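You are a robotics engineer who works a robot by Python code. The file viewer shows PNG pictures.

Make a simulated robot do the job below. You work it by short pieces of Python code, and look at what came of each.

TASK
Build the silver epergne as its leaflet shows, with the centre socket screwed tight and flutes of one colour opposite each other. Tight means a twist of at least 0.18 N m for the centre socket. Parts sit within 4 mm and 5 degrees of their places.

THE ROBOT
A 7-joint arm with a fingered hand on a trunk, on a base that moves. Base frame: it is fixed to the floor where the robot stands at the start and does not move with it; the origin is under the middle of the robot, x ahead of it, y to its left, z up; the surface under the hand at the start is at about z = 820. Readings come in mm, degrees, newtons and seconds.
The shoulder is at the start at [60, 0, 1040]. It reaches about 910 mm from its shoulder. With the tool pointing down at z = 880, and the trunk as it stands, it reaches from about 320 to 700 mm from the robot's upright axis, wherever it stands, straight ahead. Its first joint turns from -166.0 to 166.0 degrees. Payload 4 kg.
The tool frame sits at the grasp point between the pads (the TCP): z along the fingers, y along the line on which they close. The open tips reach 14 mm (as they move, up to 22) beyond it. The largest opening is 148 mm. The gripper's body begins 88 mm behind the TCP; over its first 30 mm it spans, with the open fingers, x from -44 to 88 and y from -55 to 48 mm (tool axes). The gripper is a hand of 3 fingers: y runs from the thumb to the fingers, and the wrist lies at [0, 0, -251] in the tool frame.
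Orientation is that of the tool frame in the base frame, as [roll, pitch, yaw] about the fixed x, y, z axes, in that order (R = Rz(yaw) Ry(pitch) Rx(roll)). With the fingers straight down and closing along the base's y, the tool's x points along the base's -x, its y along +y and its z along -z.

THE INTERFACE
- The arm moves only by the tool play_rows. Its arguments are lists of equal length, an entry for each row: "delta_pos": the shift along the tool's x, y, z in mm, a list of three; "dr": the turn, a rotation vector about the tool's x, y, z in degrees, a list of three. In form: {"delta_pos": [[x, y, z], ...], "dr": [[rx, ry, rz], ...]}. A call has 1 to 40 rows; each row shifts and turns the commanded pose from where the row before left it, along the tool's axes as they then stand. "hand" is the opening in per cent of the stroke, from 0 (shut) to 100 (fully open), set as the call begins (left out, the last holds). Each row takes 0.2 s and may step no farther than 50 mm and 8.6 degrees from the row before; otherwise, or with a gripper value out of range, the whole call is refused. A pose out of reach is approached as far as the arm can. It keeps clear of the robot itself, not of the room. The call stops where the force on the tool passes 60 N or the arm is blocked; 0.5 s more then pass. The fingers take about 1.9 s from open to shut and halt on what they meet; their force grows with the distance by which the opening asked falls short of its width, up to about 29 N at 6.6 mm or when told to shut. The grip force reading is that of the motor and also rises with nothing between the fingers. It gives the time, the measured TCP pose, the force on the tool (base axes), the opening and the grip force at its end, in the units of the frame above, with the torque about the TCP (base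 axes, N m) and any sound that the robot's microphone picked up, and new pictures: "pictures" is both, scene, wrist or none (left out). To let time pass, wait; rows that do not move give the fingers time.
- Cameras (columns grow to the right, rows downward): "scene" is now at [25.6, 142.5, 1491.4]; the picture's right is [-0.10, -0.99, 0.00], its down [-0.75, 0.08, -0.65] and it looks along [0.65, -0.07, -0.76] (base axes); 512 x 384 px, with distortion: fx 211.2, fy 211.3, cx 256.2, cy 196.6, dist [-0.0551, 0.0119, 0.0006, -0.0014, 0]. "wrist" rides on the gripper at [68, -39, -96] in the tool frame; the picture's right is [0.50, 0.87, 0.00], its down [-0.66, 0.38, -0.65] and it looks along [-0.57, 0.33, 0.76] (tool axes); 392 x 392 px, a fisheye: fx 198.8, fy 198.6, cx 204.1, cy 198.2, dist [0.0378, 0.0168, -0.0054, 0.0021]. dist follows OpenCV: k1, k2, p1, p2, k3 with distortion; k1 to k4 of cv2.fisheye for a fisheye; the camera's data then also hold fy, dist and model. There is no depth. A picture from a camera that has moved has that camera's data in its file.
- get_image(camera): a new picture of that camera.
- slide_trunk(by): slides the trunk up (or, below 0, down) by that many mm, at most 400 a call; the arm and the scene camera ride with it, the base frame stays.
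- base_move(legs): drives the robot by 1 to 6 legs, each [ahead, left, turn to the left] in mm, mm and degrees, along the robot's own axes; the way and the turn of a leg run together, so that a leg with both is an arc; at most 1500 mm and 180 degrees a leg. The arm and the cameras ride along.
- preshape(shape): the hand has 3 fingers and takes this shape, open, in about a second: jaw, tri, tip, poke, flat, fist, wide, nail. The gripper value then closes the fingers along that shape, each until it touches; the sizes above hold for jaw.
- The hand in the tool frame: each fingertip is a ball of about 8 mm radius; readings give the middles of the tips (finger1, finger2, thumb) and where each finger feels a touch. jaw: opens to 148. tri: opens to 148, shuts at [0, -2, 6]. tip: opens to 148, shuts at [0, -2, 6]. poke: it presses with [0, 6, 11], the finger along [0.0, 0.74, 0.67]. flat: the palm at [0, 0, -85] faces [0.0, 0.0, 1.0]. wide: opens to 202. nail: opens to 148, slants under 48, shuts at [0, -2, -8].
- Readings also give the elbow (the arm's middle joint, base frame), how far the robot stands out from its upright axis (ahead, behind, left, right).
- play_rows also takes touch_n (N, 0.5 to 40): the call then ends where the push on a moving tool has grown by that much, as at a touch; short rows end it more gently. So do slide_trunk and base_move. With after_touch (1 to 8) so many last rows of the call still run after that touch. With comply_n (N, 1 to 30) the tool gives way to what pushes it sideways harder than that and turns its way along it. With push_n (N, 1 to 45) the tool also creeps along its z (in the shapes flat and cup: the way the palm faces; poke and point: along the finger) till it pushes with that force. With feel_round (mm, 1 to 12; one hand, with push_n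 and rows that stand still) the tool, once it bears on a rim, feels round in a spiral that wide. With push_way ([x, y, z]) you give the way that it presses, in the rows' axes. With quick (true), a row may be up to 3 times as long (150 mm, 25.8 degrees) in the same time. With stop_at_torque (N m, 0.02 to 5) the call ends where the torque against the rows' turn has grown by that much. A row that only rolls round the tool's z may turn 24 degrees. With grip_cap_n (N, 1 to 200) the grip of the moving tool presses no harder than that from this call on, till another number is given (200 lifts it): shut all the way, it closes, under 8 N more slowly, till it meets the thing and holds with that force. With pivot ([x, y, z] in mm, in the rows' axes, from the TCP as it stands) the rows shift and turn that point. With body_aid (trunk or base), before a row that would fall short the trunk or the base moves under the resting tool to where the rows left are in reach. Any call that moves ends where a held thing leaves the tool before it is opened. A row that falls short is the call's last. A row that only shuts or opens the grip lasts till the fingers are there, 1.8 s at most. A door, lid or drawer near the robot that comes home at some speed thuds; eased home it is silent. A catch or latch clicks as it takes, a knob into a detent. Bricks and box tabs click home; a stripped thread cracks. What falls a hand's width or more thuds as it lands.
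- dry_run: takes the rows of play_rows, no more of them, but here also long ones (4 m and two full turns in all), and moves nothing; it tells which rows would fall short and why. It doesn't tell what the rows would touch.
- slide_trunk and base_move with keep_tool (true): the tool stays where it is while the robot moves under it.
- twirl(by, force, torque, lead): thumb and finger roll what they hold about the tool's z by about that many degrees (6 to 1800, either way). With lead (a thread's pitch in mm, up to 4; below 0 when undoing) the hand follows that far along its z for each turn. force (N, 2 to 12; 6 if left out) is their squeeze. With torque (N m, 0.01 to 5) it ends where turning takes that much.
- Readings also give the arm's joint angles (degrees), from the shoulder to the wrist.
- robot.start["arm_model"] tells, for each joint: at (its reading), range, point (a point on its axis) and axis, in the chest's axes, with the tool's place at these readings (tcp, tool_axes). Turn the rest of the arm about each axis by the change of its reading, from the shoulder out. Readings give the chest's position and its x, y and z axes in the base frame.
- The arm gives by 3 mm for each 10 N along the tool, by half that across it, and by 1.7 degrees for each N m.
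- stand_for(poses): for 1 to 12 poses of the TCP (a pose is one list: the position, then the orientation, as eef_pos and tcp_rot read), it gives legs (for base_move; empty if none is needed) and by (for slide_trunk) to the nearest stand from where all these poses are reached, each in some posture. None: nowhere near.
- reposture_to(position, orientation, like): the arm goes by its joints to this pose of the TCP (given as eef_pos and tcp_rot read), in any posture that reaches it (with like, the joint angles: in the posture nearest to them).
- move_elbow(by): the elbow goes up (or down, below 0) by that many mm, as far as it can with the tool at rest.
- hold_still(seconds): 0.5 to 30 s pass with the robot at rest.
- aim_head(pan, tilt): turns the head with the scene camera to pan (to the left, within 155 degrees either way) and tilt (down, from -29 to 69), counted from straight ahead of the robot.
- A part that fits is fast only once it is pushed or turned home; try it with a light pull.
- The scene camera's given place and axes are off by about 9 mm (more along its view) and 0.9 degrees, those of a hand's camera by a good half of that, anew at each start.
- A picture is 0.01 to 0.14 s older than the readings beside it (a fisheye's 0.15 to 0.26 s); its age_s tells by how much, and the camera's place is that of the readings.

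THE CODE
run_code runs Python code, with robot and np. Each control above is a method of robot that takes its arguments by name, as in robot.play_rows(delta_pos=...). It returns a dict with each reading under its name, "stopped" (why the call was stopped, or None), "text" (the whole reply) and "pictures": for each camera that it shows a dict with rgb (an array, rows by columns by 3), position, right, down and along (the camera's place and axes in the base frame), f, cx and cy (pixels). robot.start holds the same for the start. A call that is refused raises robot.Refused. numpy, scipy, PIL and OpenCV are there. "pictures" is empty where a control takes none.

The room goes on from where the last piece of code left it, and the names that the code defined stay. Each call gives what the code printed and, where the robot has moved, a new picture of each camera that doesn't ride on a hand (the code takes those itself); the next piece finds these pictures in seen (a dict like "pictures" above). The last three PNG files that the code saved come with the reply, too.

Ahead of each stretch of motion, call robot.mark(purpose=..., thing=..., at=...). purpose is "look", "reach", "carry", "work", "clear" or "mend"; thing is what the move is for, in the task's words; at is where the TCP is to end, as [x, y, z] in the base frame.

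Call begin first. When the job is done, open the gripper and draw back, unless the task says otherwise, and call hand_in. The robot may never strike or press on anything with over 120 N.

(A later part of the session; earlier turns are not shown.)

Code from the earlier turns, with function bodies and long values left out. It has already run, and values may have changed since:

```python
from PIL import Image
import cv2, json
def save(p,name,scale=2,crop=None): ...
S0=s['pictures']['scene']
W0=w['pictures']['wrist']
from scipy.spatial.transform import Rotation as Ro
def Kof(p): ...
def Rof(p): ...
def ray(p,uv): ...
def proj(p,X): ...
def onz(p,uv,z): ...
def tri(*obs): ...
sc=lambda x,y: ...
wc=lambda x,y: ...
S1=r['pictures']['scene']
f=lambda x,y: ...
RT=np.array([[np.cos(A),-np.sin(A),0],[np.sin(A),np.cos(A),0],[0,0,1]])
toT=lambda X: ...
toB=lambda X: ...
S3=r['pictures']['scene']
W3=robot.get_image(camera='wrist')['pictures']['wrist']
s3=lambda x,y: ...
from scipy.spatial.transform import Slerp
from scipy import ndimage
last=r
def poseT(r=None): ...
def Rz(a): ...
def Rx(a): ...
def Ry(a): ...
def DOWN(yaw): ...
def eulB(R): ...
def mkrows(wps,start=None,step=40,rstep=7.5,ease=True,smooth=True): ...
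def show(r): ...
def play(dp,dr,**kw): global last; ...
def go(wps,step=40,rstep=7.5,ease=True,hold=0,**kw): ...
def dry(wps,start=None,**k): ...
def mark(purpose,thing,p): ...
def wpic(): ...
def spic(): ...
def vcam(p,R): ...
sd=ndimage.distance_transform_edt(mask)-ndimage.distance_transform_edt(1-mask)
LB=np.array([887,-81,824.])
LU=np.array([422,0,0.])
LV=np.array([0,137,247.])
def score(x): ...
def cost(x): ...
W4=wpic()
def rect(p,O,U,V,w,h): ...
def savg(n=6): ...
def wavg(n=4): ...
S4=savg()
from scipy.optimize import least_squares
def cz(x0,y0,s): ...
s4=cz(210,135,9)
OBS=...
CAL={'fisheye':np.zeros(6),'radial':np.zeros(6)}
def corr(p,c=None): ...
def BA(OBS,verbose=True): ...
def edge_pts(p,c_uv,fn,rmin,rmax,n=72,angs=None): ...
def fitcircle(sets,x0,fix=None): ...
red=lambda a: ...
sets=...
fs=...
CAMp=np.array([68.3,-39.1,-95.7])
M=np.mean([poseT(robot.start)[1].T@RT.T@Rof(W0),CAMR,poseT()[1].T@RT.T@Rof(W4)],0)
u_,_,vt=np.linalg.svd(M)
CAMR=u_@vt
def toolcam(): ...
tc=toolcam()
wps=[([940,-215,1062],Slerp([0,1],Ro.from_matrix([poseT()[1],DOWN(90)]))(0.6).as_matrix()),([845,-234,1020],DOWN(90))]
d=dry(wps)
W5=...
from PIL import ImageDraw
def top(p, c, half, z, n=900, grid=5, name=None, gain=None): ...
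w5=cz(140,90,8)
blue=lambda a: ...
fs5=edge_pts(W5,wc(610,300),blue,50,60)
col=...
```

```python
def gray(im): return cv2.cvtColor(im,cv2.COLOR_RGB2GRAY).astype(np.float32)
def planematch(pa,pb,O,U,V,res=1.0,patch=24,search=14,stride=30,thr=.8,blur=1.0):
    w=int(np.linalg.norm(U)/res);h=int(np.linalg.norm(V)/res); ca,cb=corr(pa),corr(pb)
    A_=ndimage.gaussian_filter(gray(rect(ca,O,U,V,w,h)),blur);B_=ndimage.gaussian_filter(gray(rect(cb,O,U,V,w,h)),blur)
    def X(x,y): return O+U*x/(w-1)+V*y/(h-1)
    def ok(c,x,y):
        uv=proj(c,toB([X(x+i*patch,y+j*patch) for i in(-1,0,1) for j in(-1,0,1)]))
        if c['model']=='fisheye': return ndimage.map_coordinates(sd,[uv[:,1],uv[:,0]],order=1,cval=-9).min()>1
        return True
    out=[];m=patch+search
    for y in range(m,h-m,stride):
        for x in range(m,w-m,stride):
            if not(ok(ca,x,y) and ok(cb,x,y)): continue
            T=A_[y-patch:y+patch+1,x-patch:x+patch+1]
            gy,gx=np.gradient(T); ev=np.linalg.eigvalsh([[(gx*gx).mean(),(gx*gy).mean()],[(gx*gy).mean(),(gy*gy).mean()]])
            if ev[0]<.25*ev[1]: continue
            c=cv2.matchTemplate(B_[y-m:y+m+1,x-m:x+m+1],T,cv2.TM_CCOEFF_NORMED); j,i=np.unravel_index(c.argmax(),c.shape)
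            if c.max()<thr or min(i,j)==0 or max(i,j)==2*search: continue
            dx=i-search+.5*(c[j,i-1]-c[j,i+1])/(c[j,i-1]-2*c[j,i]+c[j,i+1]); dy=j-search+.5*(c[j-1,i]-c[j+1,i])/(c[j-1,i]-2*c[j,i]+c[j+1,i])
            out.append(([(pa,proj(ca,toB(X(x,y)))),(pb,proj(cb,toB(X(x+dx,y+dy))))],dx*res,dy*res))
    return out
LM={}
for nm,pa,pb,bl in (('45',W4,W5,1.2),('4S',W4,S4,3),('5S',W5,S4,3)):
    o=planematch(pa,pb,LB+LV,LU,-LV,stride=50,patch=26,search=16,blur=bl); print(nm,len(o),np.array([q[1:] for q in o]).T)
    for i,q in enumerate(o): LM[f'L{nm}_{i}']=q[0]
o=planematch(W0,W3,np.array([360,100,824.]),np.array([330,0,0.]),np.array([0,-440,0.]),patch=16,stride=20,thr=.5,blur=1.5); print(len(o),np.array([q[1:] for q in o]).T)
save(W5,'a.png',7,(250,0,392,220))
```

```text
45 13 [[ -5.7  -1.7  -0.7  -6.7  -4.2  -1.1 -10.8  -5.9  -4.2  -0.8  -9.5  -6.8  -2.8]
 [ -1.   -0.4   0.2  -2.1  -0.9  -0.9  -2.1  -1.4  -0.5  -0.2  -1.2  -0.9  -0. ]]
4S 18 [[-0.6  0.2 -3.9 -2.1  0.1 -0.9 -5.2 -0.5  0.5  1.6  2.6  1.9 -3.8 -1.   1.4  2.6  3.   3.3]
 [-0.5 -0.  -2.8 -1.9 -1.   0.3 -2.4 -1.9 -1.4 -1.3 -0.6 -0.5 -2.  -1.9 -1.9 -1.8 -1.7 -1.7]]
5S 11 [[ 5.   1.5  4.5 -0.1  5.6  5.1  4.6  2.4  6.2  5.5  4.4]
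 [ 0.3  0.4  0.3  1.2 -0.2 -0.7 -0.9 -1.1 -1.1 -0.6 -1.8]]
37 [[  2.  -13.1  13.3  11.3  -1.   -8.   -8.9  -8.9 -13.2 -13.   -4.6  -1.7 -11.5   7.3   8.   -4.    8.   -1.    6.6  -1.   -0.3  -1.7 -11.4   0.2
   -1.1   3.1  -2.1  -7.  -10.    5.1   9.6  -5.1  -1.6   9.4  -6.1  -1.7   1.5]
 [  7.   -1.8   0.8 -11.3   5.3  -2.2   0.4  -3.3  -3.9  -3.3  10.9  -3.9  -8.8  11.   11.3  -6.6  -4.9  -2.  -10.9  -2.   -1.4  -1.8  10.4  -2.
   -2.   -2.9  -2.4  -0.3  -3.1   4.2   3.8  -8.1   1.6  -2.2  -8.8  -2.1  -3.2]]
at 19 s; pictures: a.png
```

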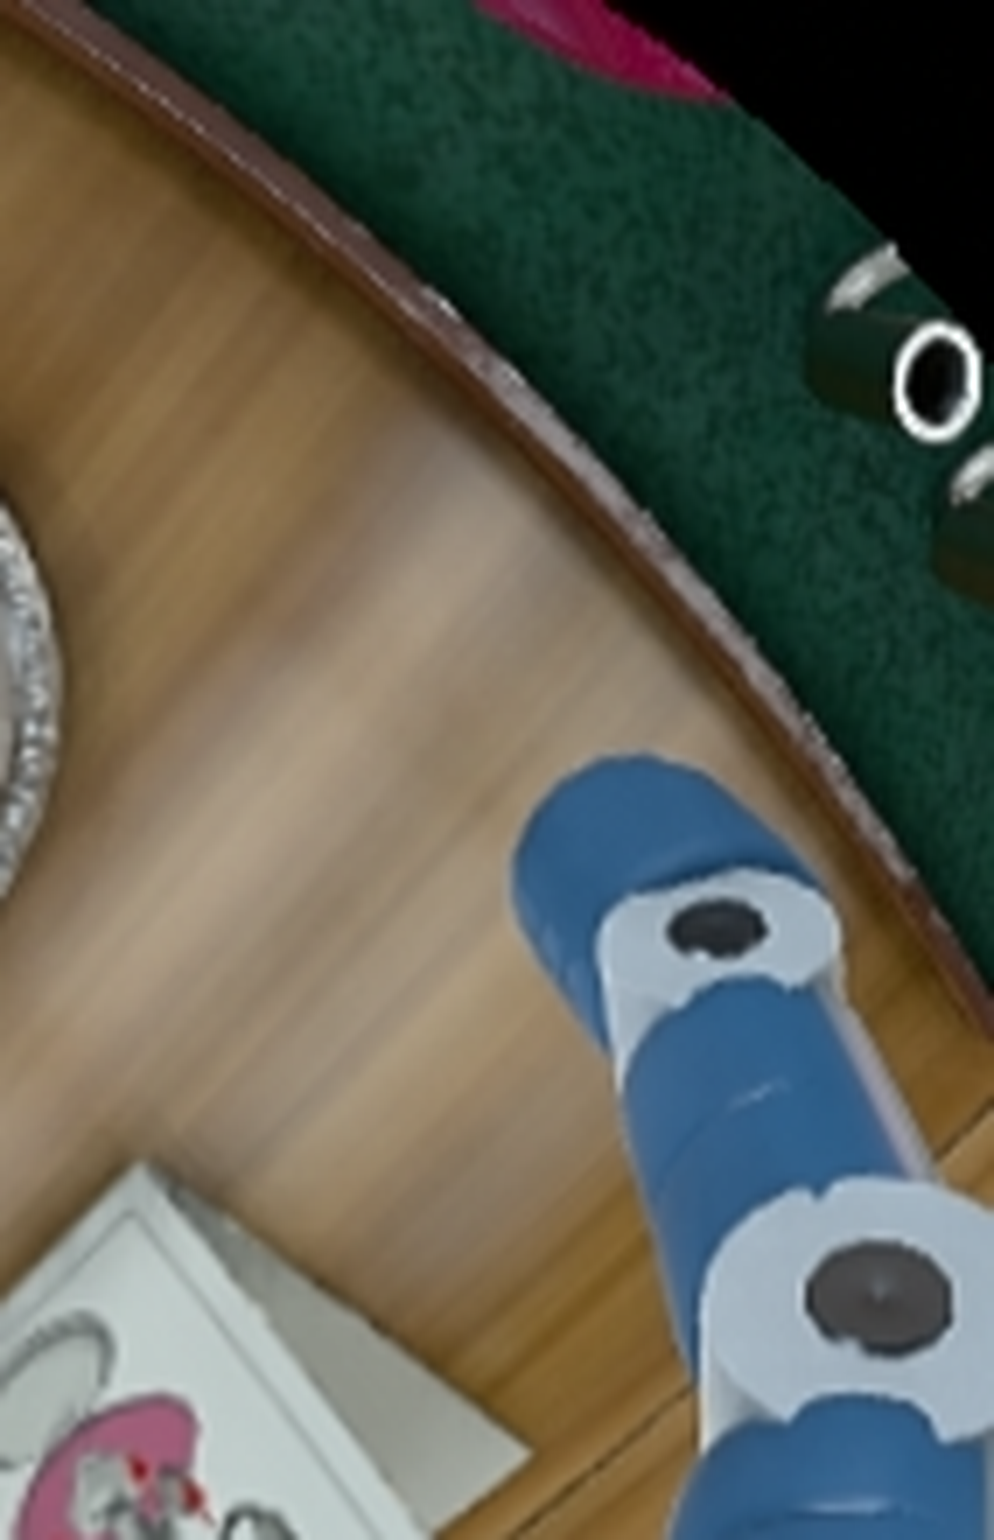

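```python
w5b=cz(250,0,7)
OBS['cup1'].append((W5,w5b(938,381))); OBS['leafBN'].append((W5,w5b(143,1160)))
OBS['leafbase']=[(W5,w5b(532,1457)),(S4,s4(1030,263)),(S0,sc(158,492))]
OBS['collar'].append((W5,proj(corr(W5),toB([841.2,-234.9,894]))))
OBS['stemtip'].append((W5,w5(510,452)))
OBS['footC']=[(W5,proj(corr(W5),toB([840.9,-235.6,825.9])))]
for p,uv in fs:
    x,_=fitcircle([(p,uv)],[848,-234,825,80],fix={2:825.9,3:79.5}); print(x); OBS['footC'].append((p,proj(corr(p),toB(x[:3]))))
OBS['dishC']=[]
for p,uv in sets:
    x,_=fitcircle([(p,uv)],[560,-215,860,96],fix={2:860}); print(x); OBS['dishC'].append((p,proj(corr(p),toB(x[:3]))))
OBS['trayFR']=OBS['trayFR'][1:]+[]; del OBS['trayFR']
PERT={}
def corr(p,c=None):
    c=CAL[p['model']] if c is None else c
    R=Rof(p); R2=R@Ro.from_rotvec(c[3:6],degrees=True).as_matrix(); pos=p['position']+R@c[:3]
    e=PERT.get(id(p))
    if e is not None: pos=pos+e[:3]; R2=Ro.from_rotvec(e[3:],degrees=True).as_matrix()@R2
    return dict(p,position=pos,right=R2[:,0],down=R2[:,1],along=R2[:,2])
def BA(OBS,verbose=True,sp=.4,sr=.08,wide=()):
    names=list(OBS); pics={}; ii=[];jj=[];dc=[]
    for i,n in enumerate(names):
        for p,uv in OBS[n]:
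            pics.setdefault(id(p),p); ii.append(i); jj.append(list(pics).index(id(p))); dc.append(Rof(p).T@ray(p,uv))
    ii=np.array(ii);jj=np.array(jj);dc=np.array(dc);PL=list(pics.values()); m=len(PL)
    R0=np.array([Rof(p) for p in PL]);P0=np.array([p['position'] for p in PL]);isS=np.array([p['model']=='radial' for p in PL]).astype(int)
    old=np.array([any(p is q for q in (S0,S1,W0)) for p in PL])
    def solve(x):
        c=x[:12].reshape(2,6)[isS]; e=x[18:].reshape(m,6).copy()
        Pp=P0+np.einsum('nij,nj->ni',R0,c[:,:3])
        st=x[12:18]; e[old,:3]+=st[:3]+np.cross(np.radians(st[3:]),Pp[old]); e[old,3:]+=st[3:]
        R=Ro.from_rotvec(e[:,3:],degrees=True).as_matrix()@R0@Ro.from_rotvec(c[:,3:],degrees=True).as_matrix(); Pp=Pp+e[:,:3]
        d=np.einsum('nij,nj->ni',R[jj],dc);o=Pp[jj];Mx=np.eye(3)-d[:,:,None]*d[:,None,:];w=np.ones(len(d))
        for it in range(2):
            A_=np.zeros((len(names),3,3));b=np.zeros((len(names),3))
            np.add.at(A_,ii,Mx*w[:,None,None]);np.add.at(b,ii,np.einsum('nij,nj->ni',Mx,o)*w[:,None])
            X=np.linalg.solve(A_,b[...,None])[...,0]; dist=np.linalg.norm(X[ii]-o,axis=1); w=(300/dist)**2
        return X,np.einsum('nij,nj->ni',Mx,X[ii]-o)/dist[:,None]*205,e
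    pri=np.r_[[3]*3,[.35]*3,6,6,10,[.6]*3,1,1,.5,.03,.03,.1,np.tile([sp]*3+[sr]*3,m)]
    def fun(x):
        rs=solve(x)[1]/.3; n=np.linalg.norm(rs,axis=1,keepdims=True); rs=rs/(1+(n/2)**2)**.25
        return np.r_[rs.ravel(),x/pri]
    o=least_squares(fun,np.r_[CAL['fisheye'],CAL['radial'],np.zeros(6+6*m)],x_scale=pri)
    X,rs,e=solve(o.x); CAL['fisheye']=o.x[:6];CAL['radial']=o.x[6:12]
    for p,ee in zip(PL,e): PERT[id(p)]=ee
    sg=np.sqrt(np.diag(np.linalg.inv(o.jac.T@o.jac)))
    print('wrist',np.round(o.x[:6],2).tolist(),'+-',np.round(sg[:6],2).tolist());print('scene',np.round(o.x[6:12],2).tolist(),'+-',np.round(sg[6:12],2).tolist(),'stance',np.round(o.x[12:18],2).tolist())
    print('wrist offset in tool',CAMR@o.x[:3],'rms',np.sqrt((rs**2).sum(1).mean()).round(2))
    PT={n:toT(x) for n,x in zip(names,X)}
    if verbose:
        for i,n in enumerate(names):
            if n[0]!='L': print(n,PT[n],np.linalg.norm(rs[ii==i],axis=1))
    return PT
PT=BA({**OBS,**LM})
```

```text
[ 847.4 -234.3  825.9   79.5]
[ 847.9 -233.2  825.9   79.5]
[ 846.6 -234.9  825.9   79.5]
[ 559.3 -214.3  860.    96.7]
[ 560.5 -215.2  860.    96.9]
[ 559.7 -216.   860.    97.3]
[ 560.6 -213.7  860.    96.8]
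wrist [0.15, 7.49, 5.28, 0.06, -0.29, 0.38] +- [0.81, 1.35, 1.27, 0.11, 0.11, 0.11]
scene [-1.8, -5.61, -16.67, -0.32, 0.05, 1.52] +- [2.13, 2.98, 1.77, 0.18, 0.15, 0.12] stance [-0.67, 0.09, -0.05, -0.0, -0.0, -0.01]
wrist offset in tool [-7.8  4.7 -0.9] rms 0.24
hubC [ 402.1 -275.2  884.7] [0.1 0.1 0.1 0.1]
hubH1 [ 380.8 -278.7  884.9] [0.2 0.2 0.1]
hubH2 [ 398. -253.  885.] [0.3 0.5 0.4]
hubH3 [ 423.6 -270.8  884.6] [0.1 0.4 0.2]
hubH4 [ 405.8 -296.4  884.6] [0.1 0.1 0. ]
sock [ 398.9 -210.3  874.4] [0.1 0.  0.2 0.1]
dishhole [ 559.5 -214.1  841. ] [0.2 0.2 0.2 0.2]
cup1 [644.7 -96.1 892.1] [0.1 0.1 0.2 0.1]
cup2 [644.6 -42.6 892.1] [0.3 0.2 0.1 0.1]
cup3 [646.9  10.2 892.1] [0.2 0.2 0.2 0.1]
cup4 [648.9  63.8 890.7] [0.2 0.3 0.4]
collar [ 844.4 -234.3  902.6] [0.2 0.3 0.4 0. ]
stemtip [ 844.5 -234.2  970.9] [0.4 0.2 0.1]
trayNR [ 355.2 -335.3  841.3] [0.5 0.3 0.4 0.3]
trayNL [362.1 111.3 845.6] [0. 0.]
trayFL [697.2 107.  842.1] [0.3 0.2 0.3 0.4]
tableNL [309.3 161.  823.7] [0.1 0.4 0.8]
leafBN [880.8 -80.7 828.8] [1.1 0.8 0.1 0.6 0.9 1.1]
leafbase [890.4 106.4 832.1] [0.2 0.1 0.3]
footC [ 844.6 -234.5  834.3] [0.1 0.1 0.3 0.2]
dishC [ 559.6 -213.4  869.3] [0.2 0.1 0.3 0.2]
at 19 s; pictures: none, as the robot has not moved
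```

```python
def overlay(p,polys,crop,s,name=None,cam=None,gain=None):
    a=p['rgb']
    if gain: a=(255*(a/255.)**gain).astype(np.uint8)
    im=Image.fromarray(a).crop(crop); im=im.resize((im.width*s,im.height*s),Image.LANCZOS); D=ImageDraw.Draw(im)
    for X,colr in polys:
        uv=(proj(cam,X) if cam else proj(corr(p),toB(X))).reshape(-1,2); uv=(uv-crop[:2]+.5)*s-.5
        if len(uv)==1: x,y=uv[0]; D.line([x-4,y,x+4,y],fill=colr);D.line([x,y-4,x,y+4],fill=colr)
        else: D.line([tuple(q) for q in uv],fill=colr,width=1)
    if name: im.save(name)
    return im
def circ(c,r,n=(0,0,1)):
    n=np.array(n,float)/np.linalg.norm(n); a=np.cross(n,[.3,.9,.1]);a/=np.linalg.norm(a);b=np.cross(n,a);t=np.linspace(0,2*np.pi,49)[:,None]
    return np.array(c)+r*(a*np.cos(t)+b*np.sin(t))
tc=toolcam(); tips=np.array(last['fingertips'])
pl=[(circ(t,8,t-tc['position']),'yellow') for t in tips]+[(circ(t,8,t-CAMp)+(tc['position']-CAMp),'red') for t in tips]
ims=[overlay(W5,pl,c,10,cam=tc) for c in [(45,100,100,155),(180,235,235,290),(315,100,370,155)]]
Image.fromarray(np.hstack([np.array(i) for i in ims])).save('a.png')
```

```text
at 19 s; pictures: a.png
```

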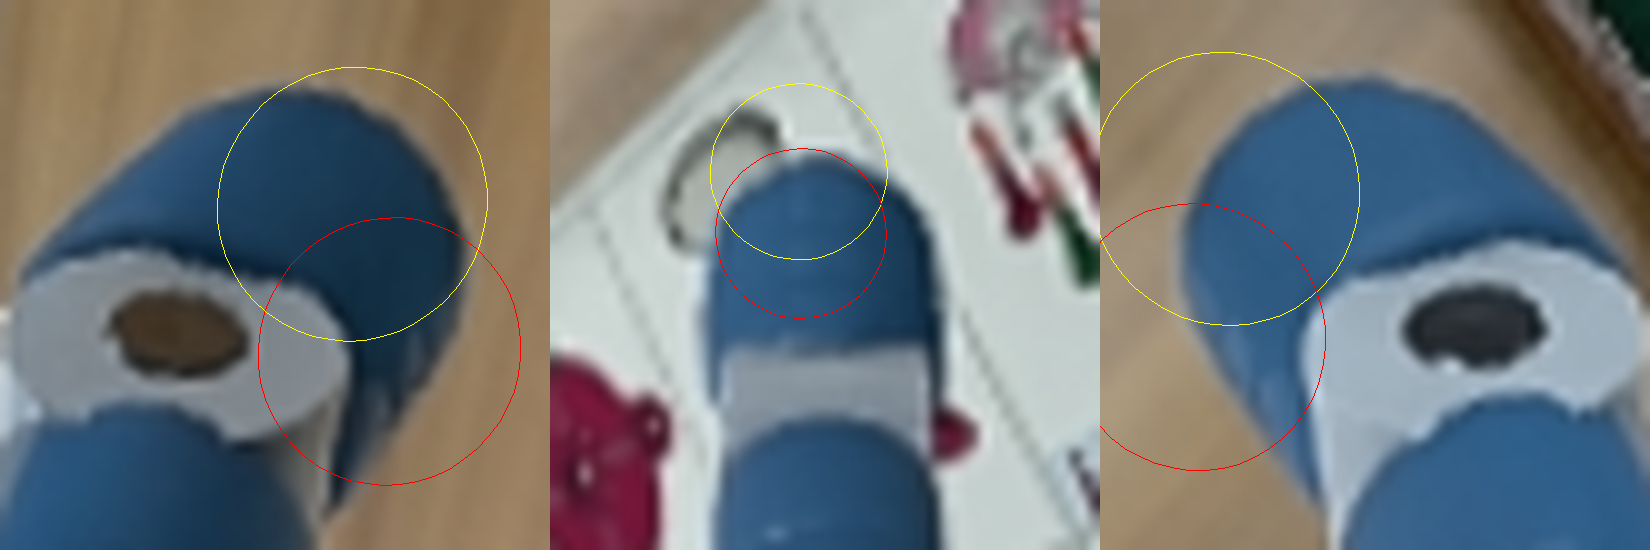

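```python
TIPOBS=[(np.array([0,-82,6.]),(76.5,123),2.),(np.array([71,41,6.]),(337.3,122.7),2.),(np.array([-71,41,6.]),(206.7,261.5),2.)]
import inspect
def BA(OBS,verbose=True,sp=.4,sr=.08):
    names=list(OBS); pics={}; ii=[];jj=[];dc=[]
    for i,n in enumerate(names):
        for p,uv in OBS[n]:
            pics.setdefault(id(p),p); ii.append(i); jj.append(list(pics).index(id(p))); dc.append(Rof(p).T@ray(p,uv))
    ii=np.array(ii);jj=np.array(jj);dc=np.array(dc);PL=list(pics.values()); m=len(PL)
    R0=np.array([Rof(p) for p in PL]);P0=np.array([p['position'] for p in PL]);isS=np.array([p['model']=='radial' for p in PL]).astype(int)
    old=np.array([any(p is q for q in (S0,S1,W0)) for p in PL])
    tc0=dict(W3,position=CAMp,right=CAMR[:,0],down=CAMR[:,1],along=CAMR[:,2])
    def solve(x):
        c=x[:12].reshape(2,6)[isS]; e=x[18:].reshape(m,6).copy()
        Pp=P0+np.einsum('nij,nj->ni',R0,c[:,:3])
        st=x[12:18]; e[old,:3]+=st[:3]+np.cross(np.radians(st[3:]),Pp[old]); e[old,3:]+=st[3:]
        R=Ro.from_rotvec(e[:,3:],degrees=True).as_matrix()@R0@Ro.from_rotvec(c[:,3:],degrees=True).as_matrix(); Pp=Pp+e[:,:3]
        d=np.einsum('nij,nj->ni',R[jj],dc);o=Pp[jj];Mx=np.eye(3)-d[:,:,None]*d[:,None,:];w=np.ones(len(d))
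        for it in range(2):
            A_=np.zeros((len(names),3,3));b=np.zeros((len(names),3))
            np.add.at(A_,ii,Mx*w[:,None,None]);np.add.at(b,ii,np.einsum('nij,nj->ni',Mx,o)*w[:,None])
            X=np.linalg.solve(A_,b[...,None])[...,0]; dist=np.linalg.norm(X[ii]-o,axis=1); w=(300/dist)**2
        return X,np.einsum('nij,nj->ni',Mx,X[ii]-o)/dist[:,None]*205,e
    pri=np.r_[4,4,7,[.4]*3,6,6,12,[.7]*3,1,1,.5,.03,.03,.1,np.tile([sp]*3+[sr]*3,m)]
    def tipres(x):
        c=corr(tc0,x[:6]); return np.array([(proj(c,X)-uv) for X,uv,s in TIPOBS])
    def fun(x):
        rs=solve(x)[1]/.3; n=np.linalg.norm(rs,axis=1,keepdims=True); rs=rs/(1+(n/2)**2)**.25
        return np.r_[rs.ravel(),x/pri,(tipres(x)/np.array([[t[2]] for t in TIPOBS])).ravel()]
    o=least_squares(fun,np.r_[CAL['fisheye'],CAL['radial'],np.zeros(6+6*m)],x_scale=pri)
    X,rs,e=solve(o.x); CAL['fisheye']=o.x[:6];CAL['radial']=o.x[6:12]
    for p,ee in zip(PL,e): PERT[id(p)]=ee
    sg=np.sqrt(np.diag(np.linalg.inv(o.jac.T@o.jac)))
    print('wrist',np.round(o.x[:6],2).tolist(),'+-',np.round(sg[:6],2).tolist());print('scene',np.round(o.x[6:12],2).tolist(),'stance',np.round(o.x[12:18],2).tolist())
    print('wrist offset in tool',CAMR@o.x[:3],'rms',np.sqrt((rs**2).sum(1).mean()).round(2),'tips',tipres(o.x).ravel())
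    PT={n:toT(x) for n,x in zip(names,X)}
    if verbose:
        for i,n in enumerate(names):
            if n[0]!='L': print(n,PT[n],np.linalg.norm(rs[ii==i],axis=1))
    return PT
PT=BA({**OBS,**LM})
g=gray(W4['rgb'])+gray(W5['rgb'])+gray(W3['rgb'])+gray(W0['rgb'])
e=edge_pts(dict(rgb=g[...,None]),(204,198),lambda a:np.minimum(a[...,0],150),222,240,angs=np.r_[38:52:2,130:146:2,216:236:2,306:324:2])
print(least_squares(lambda x:np.hypot(*(e-x[:2]).T)-x[2],[204,198,230],loss='cauchy',f_scale=.5).x)
```

```text
wrist [0.05, 3.64, 9.28, 0.06, -0.1, 0.24] +- [0.65, 0.74, 0.82, 0.1, 0.1, 0.1]
scene [-1.65, -1.36, -14.15, -0.32, -0.02, 1.33] stance [-1.18, -0.3, 0.01, 0.01, -0.01, -0.04]
wrist offset in tool [-7.6  4.5  4.6] rms 0.27 tips [-0.8  1.  -5.9  0.3 -2.6 -5.4]
hubC [ 401.5 -275.8  878.8] [0.1 0.  0.1 0.1]
hubH1 [ 380.2 -279.3  879. ] [0.2 0.2 0.1]
hubH2 [ 397.4 -253.6  879.1] [0.3 0.5 0.4]
hubH3 [ 423.1 -271.2  878.7] [0.  0.4 0.2]
hubH4 [ 405.4 -297.   878.7] [0.1 0.1 0. ]
sock [ 398.2 -210.7  868.5] [0.1 0.  0.2 0.1]
dishhole [ 559.  -214.   835.1] [0.3 0.2 0.2 0.1]
cup1 [643.7 -95.7 886.5] [0.1 0.2 0.2 0.2]
cup2 [643.6 -42.  886.3] [0.3 0.2 0.1 0.1]
cup3 [645.7  10.9 886.4] [0.2 0.2 0.1 0.1]
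cup4 [647.6  64.6 884.9] [0.2 0.3 0.3]
collar [ 844.4 -233.3  896.8] [0.1 0.3 0.5 0.1]
stemtip [ 844.5 -233.3  965.1] [0.4 0.3 0.1]
trayNR [ 354.8 -336.1  835.3] [0.5 0.3 0.4 0.3]
trayNL [360.2 111.5 839.3] [0. 0.]
trayFL [695.8 108.  836.3] [0.3 0.2 0.4 0.4]
tableNL [307.1 161.1 817.4] [0.1 0.4 0.7]
leafBN [881.  -78.3 821.9] [1.3 0.9 0.1 0.5 1.1 1.3]
leafbase [889.  108.1 827. ] [0.2 0.1 0.3]
footC [ 844.6 -233.5  828.3] [0.1 0.2 0.2 0.1]
dishC [ 559.  -213.3  863.4] [0.2 0.1 0.2 0.2]
[204.1 198.2 238.3]
at 19 s; pictures: none, as the robot has not moved
```

```python
last=robot.preshape(shape='wide'); show(last)
go([([700,-224,1000],DOWN(90)),([590,-214,950],None),([559,-213.4,905],None)])
W6=wavg(); S6=savg(3); save(W6,'w6.png',3); save(S6,'s6.png',9,(215,140,335,250))
```

```text
t 19.9 stopped: None | pT [ 845.  -232.3 1019.5] z [0.004, 0.007, -1.0] yaw 89.8 | F_T [-0.4 -0.5 -1.1] M [-0.02, 0.01, 0.0] gap 201.9 grip 0.0
    {'shape': 'wide', 'fingertips': [[95.2, 54.5, -10.9], [-95.1, 55.0, -11.4], [0.0, -109.4, -12.8]], 'joint angles': [6.7, 39.4, -31.5, 63.1, 19.6, 81.9, -34.5]}
t 23.0 stopped: None | pT [ 557.6 -215.7  905.9] z [0.003, -0.002, -1.0] yaw 90.2 | F_T [0.  0.  0.2] M [0.0, 0.01, 0.02] gap 201.9 grip 0.0
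    {'shape': 'wide', 'fingertips': [[95.0, 55.3, -12.0], [-95.1, 54.7, -11.9], [0.9, -108.1, -14.0]], 'joint angles': [-24.1, 39.8, -26.8, 82.6, 18.9, 62.2, -6.2], "joints allow a turn about the tool's z of": [200.0, -210.0]}
at 23 s; pictures: scene, w6.png, s6.png
```

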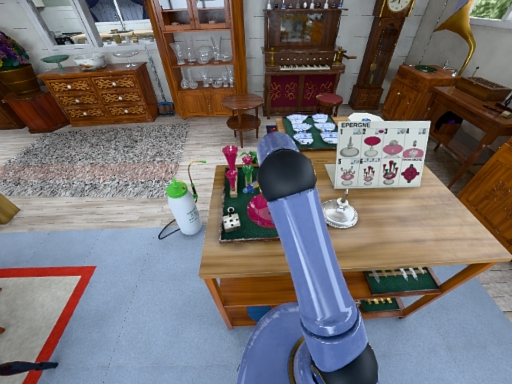

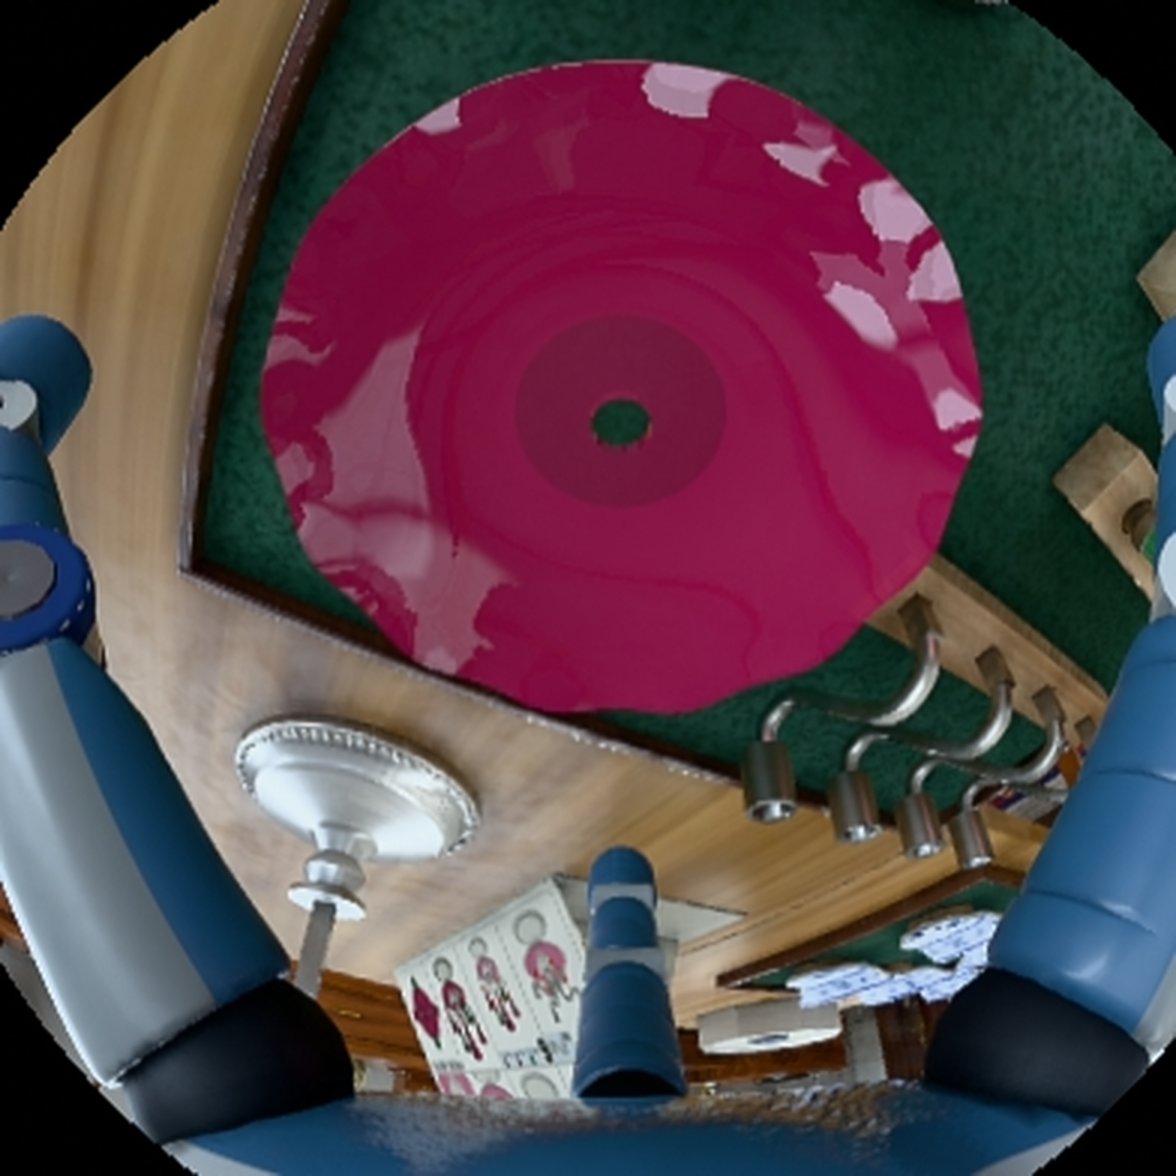

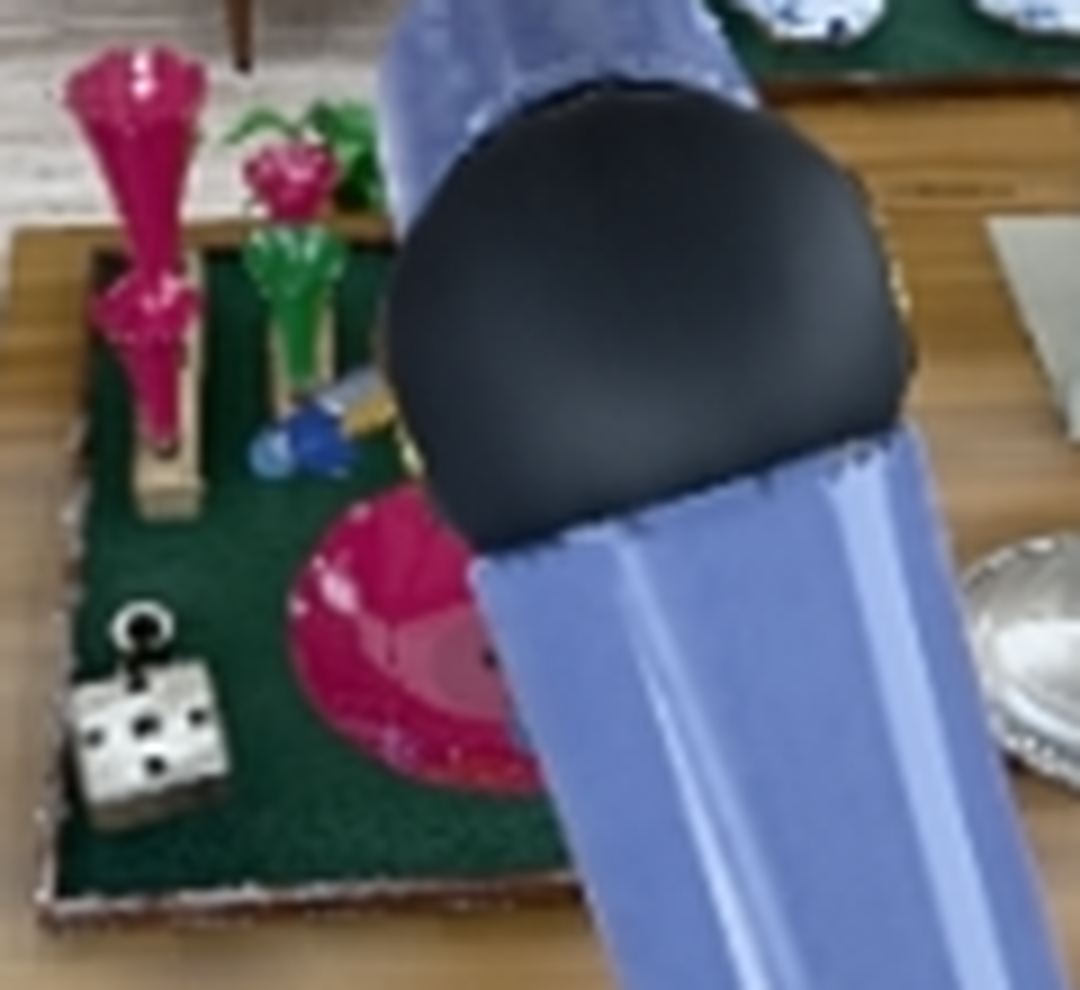

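```python
e6=edge_pts(W6,wc(622,385),red,95,130,n=144)
x,er=fitcircle([(W6,e6)],[560,-215,863,96],fix={2:863.4}); print(x,er)
OBS['dishC'].append((W6,proj(corr(W6),toB(x[:3]))))
OBS['dishhole'].append((W6,wc(621,423)))
for k,uv in dict(cup1=(772,811),cup2=(858,832),cup3=(925,850),cup4=(976,863),leafbase=(747,914),collar=(328,904)).items(): OBS[k].append((W6,wc(*uv)))
OBS['leafBN']=[o for o in OBS['leafBN'] if o[0] in (W4,W5)] if False else OBS['leafBN']
o=planematch(W5,W6,LB+LV,LU,-LV,stride=40,patch=26,search=16,blur=3); print(len(o))
for i,q in enumerate(o): LM[f'L56_{i}']=q[0]
PT=BA({**OBS,**LM})
print(fitcircle(sets+[(W6,e6)],[560,-215,863,96]))
save(W6,'a.png',9,(235,180,385,300)); save(W6,'b.png',9,(65,225,185,345))
```

```text
[ 564.6 -211.6  863.4   97. ] 0.4934260951359235
0
wrist [-0.34, 3.14, 8.08, -0.12, -0.21, 0.27] +- [0.57, 0.74, 0.79, 0.09, 0.1, 0.09]
scene [-0.81, -3.94, -12.03, -0.37, 0.03, 1.38] stance [0.84, -0.03, 0.17, 0.0, 0.02, -0.03]
wrist offset in tool [-6.8  3.5  4.1] rms 0.31 tips [ 1.1  2.  -5.9  1.3 -1.7 -5.9]
hubC [ 404.  -275.9  881.8] [0.2 0.1 0.1 0.1]
hubH1 [ 382.7 -279.4  881.8] [0.2 0.2 0.1]
hubH2 [ 399.8 -253.8  881.9] [0.3 0.5 0.4]
hubH3 [ 425.4 -271.4  881.5] [0.  0.4 0.2]
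hubH4 [ 407.7 -297.   881.5] [0.1 0.1 0. ]
sock [ 400.7 -211.2  871.6] [0.2 0.  0.2 0.1]
dishhole [ 560.6 -214.7  838.4] [0.3 0.2 0.3 0.1 0.1]
cup1 [645.6 -97.5 889.4] [0.2 0.  0.1 0.2 0.1]
cup2 [646.2 -44.  888.6] [0.3 0.1 0.6 0.2 0.4]
cup3 [647.6   8.9 889.3] [0.2 0.3 0.3 0.1 0.1]
cup4 [649.1  62.1 889. ] [0.  0.6 0.3 0.3]
collar [ 844.  -234.3  900. ] [0.4 0.4 0.5 0.2 0.4]
stemtip [ 843.4 -234.7  968.7] [0.2 0.2 0. ]
trayNR [ 357.5 -335.8  838.5] [0.4 0.2 0.4 0.3]
trayNL [363.6 109.1 842.3] [0. 0.]
trayFL [697.4 105.4 839.9] [0.2 0.2 0.3 0.4]
tableNL [310.9 158.5 820.2] [0.1 0.4 0.7]
leafBN [881.9 -79.8 824.6] [1.4 1.3 0.1 0.5 1.4 1.7]
leafbase [890.1 106.9 827.6] [0.5 0.1 0.4 0.5]
footC [ 844.4 -234.7  832.4] [0.  0.2 0.4 0.1]
dishC [ 561.4 -214.   867.4] [0.6 0.3 0.4 0.2 0.4]
(array([ 561.6, -213.8,  866. ,   95.3]), np.float64(0.75035563967554))
at 23 s; pictures: a.png, b.png
```

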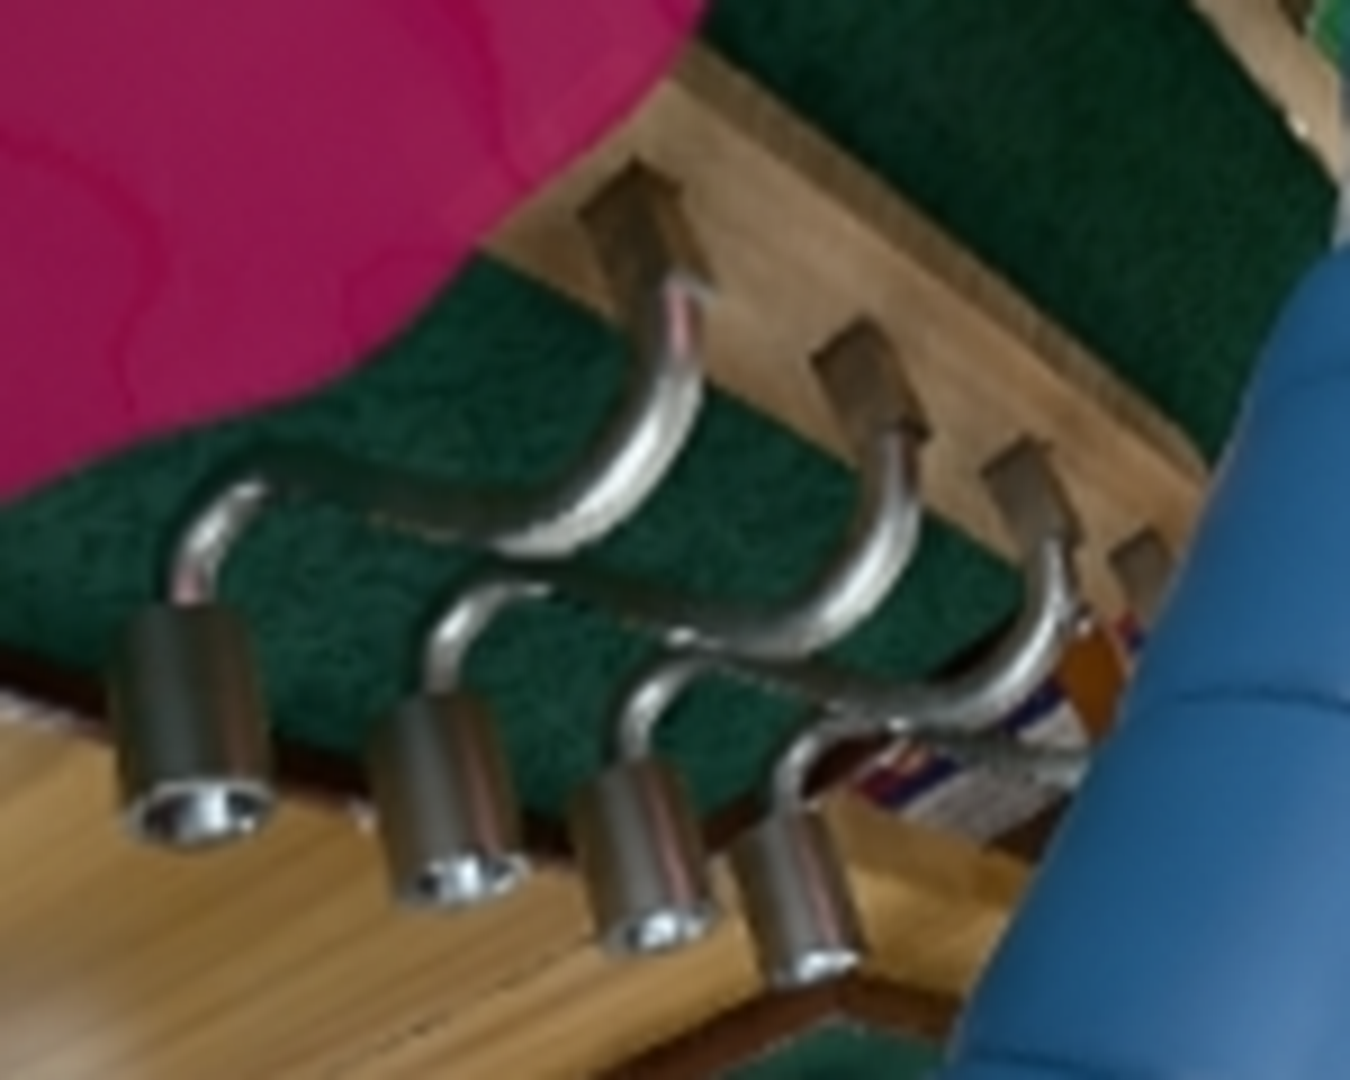

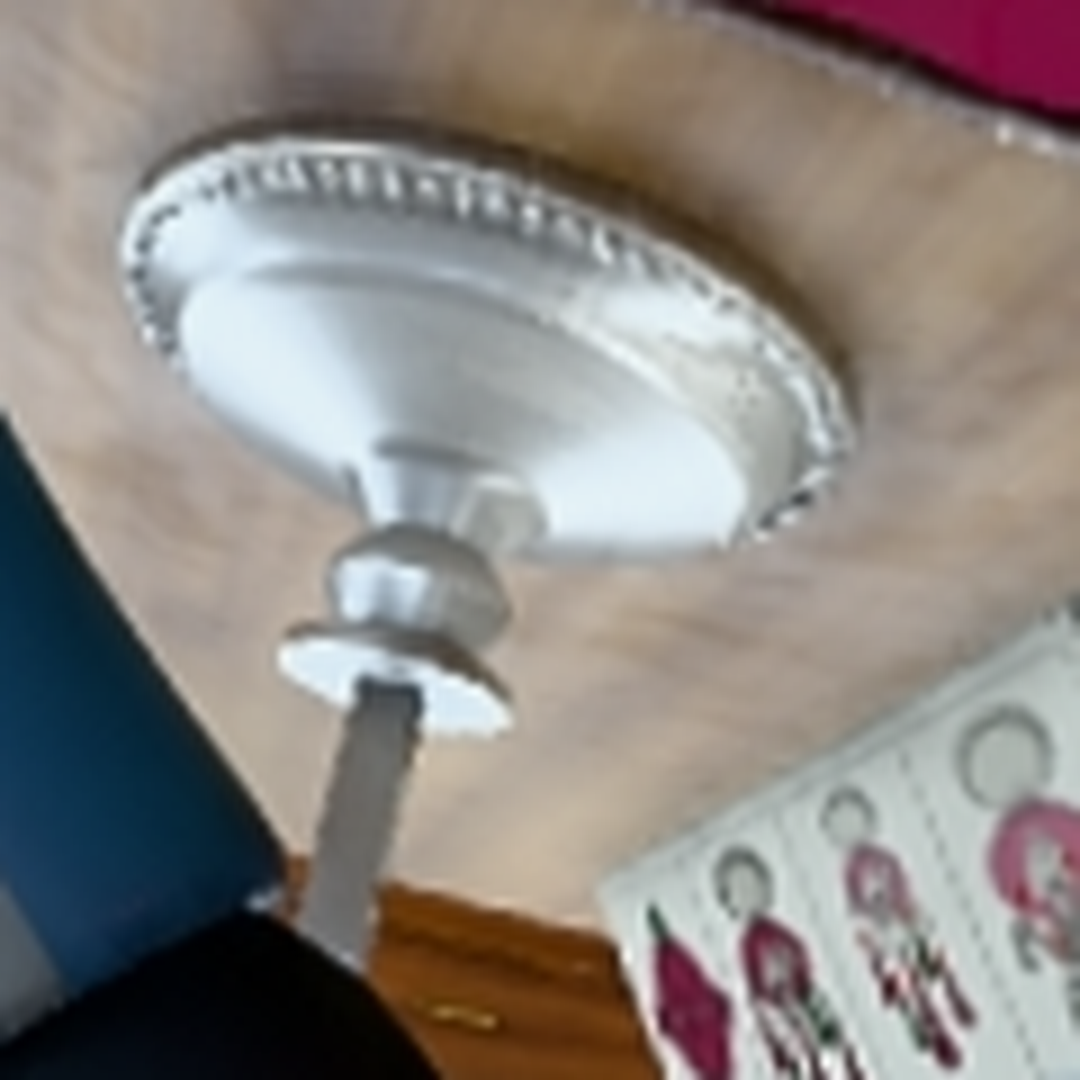

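```python
tc=toolcam()
for n,uv in dict(small=(8,402),big=(5,572)).items():
    d=ray(tc,wc(*uv)); t=(10-tc['position'][0])/d[0]; print(n,tc['position']+t*d)
go([([561.3,-214.2,890],DOWN(90)),([561.3,-214.2,854],None)],step=8,touch_n=3)
W7=wavg(); save(W7,'w7.png',3)
e7=edge_pts(W7,wc(622,560),red,120,175,n=144)
print(fitcircle(sets+[(W6,e6),(W7,e7)],[560,-215,863,96]), fitcircle([(W6,e6),(W7,e7)],[560,-215,863,96]))
```

```text
small [ 10.  -96.1 -36.5]
big [ 10.  -75.3 -59.2]
t 25.6 stopped: None | pT [ 561.1 -214.   852.3] z [0.003, -0.002, -1.0] yaw 90.2 | F_T [ 0.2 -0.2  0.1] M [0.01, 0.01, -0.03] gap 201.9 grip 0.1
    {'shape': 'wide', 'fingertips': [[95.0, 55.3, -12.0], [-95.1, 54.7, -11.9], [0.9, -108.1, -14.0]], 'joint angles': [-23.5, 44.4, -26.1, 85.0, 21.7, 55.9, -8.5], "joints allow a turn about the tool's z of": [200.0, -210.0]}
(array([ 561.7, -213.6,  866. ,   95.3]), np.float64(1.1505699970446557)) (array([ 563.4, -212.4,  863.6,   97.2]), np.float64(1.9929682776667974))
at 26 s; pictures: scene, w7.png
```

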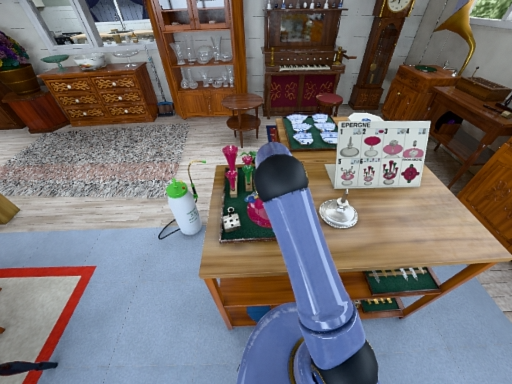

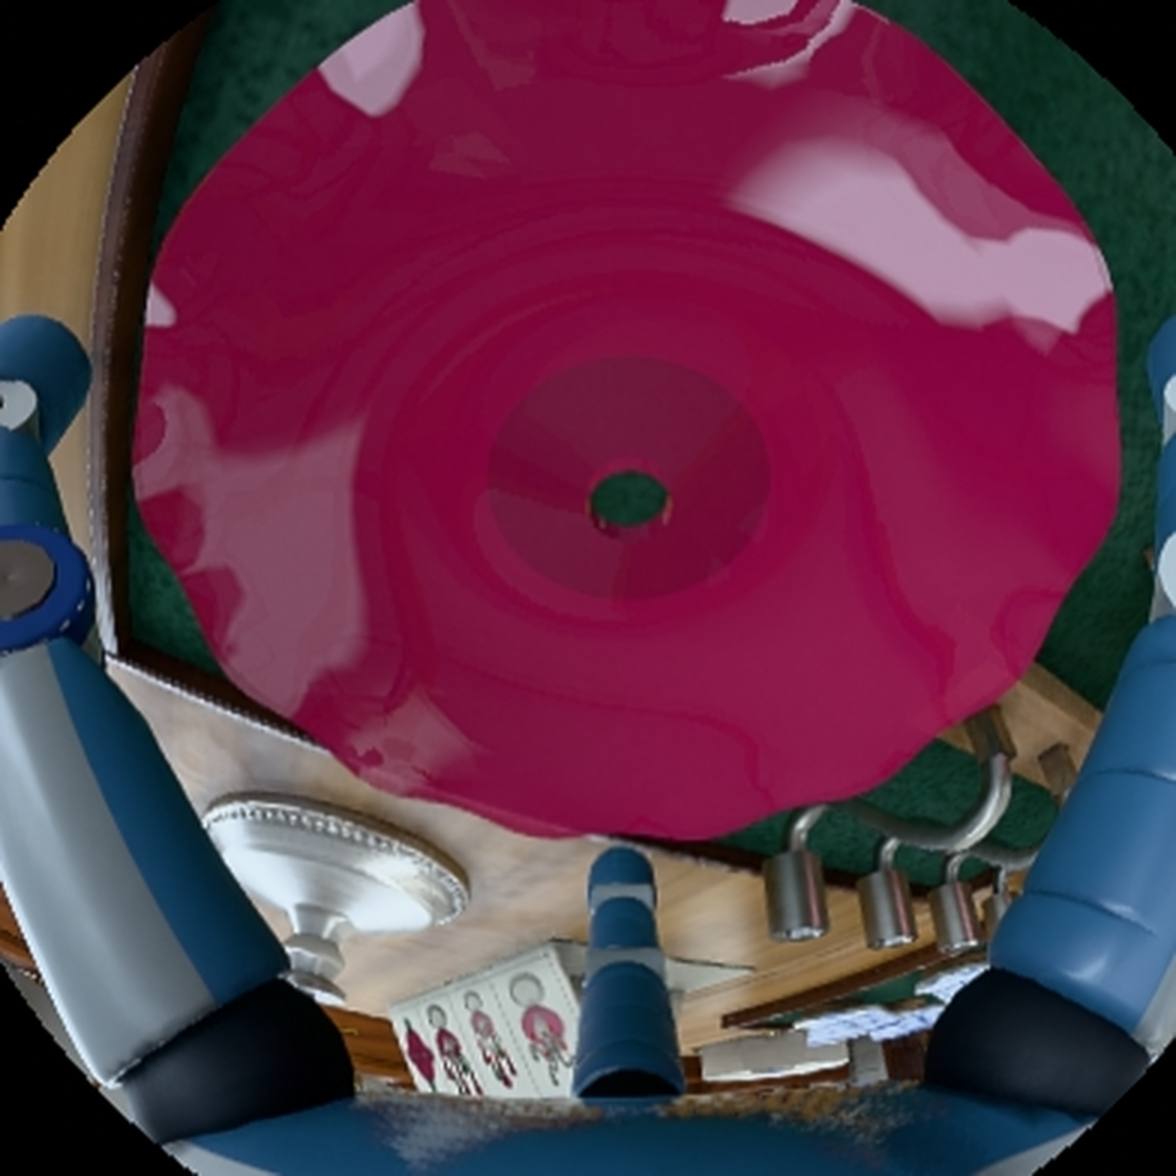

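```python
mark('reach','dish',[561,-214,852])
play([[0,0,0]],[[0,0,0]],hand=86,grip_cap_n=14)
W8=wavg(); save(W8,'w8.png',3)
```

```text
t 26.9 stopped: None | pT [ 561.9 -215.1  855.7] z [-0.002, 0.002, -1.0] yaw 89.9 | F_T [-1.8 -0.9  3.3] M [0.03, 0.04, 0.09] gap 185.9 grip 13.4
    {'mean force': [-0.54, -0.32, 1.98], 'shape': 'wide', 'fingertips': [[87.8, 50.0, -5.7], [-85.9, 50.5, -6.2], [0.0, -98.5, -5.6]], 'touch': [[82.0, 49.7, -8.0], [-82.0, 45.9, -7.7], [1.4, -94.0, -8.3]], 'joint angles': [-23.5, 44.1, -26.2, 85.2, 21.8, 55.7, -8.5], "joints allow a turn about the tool's z of": [200.0, -210.0]}
at 27 s; pictures: scene, w8.png
```

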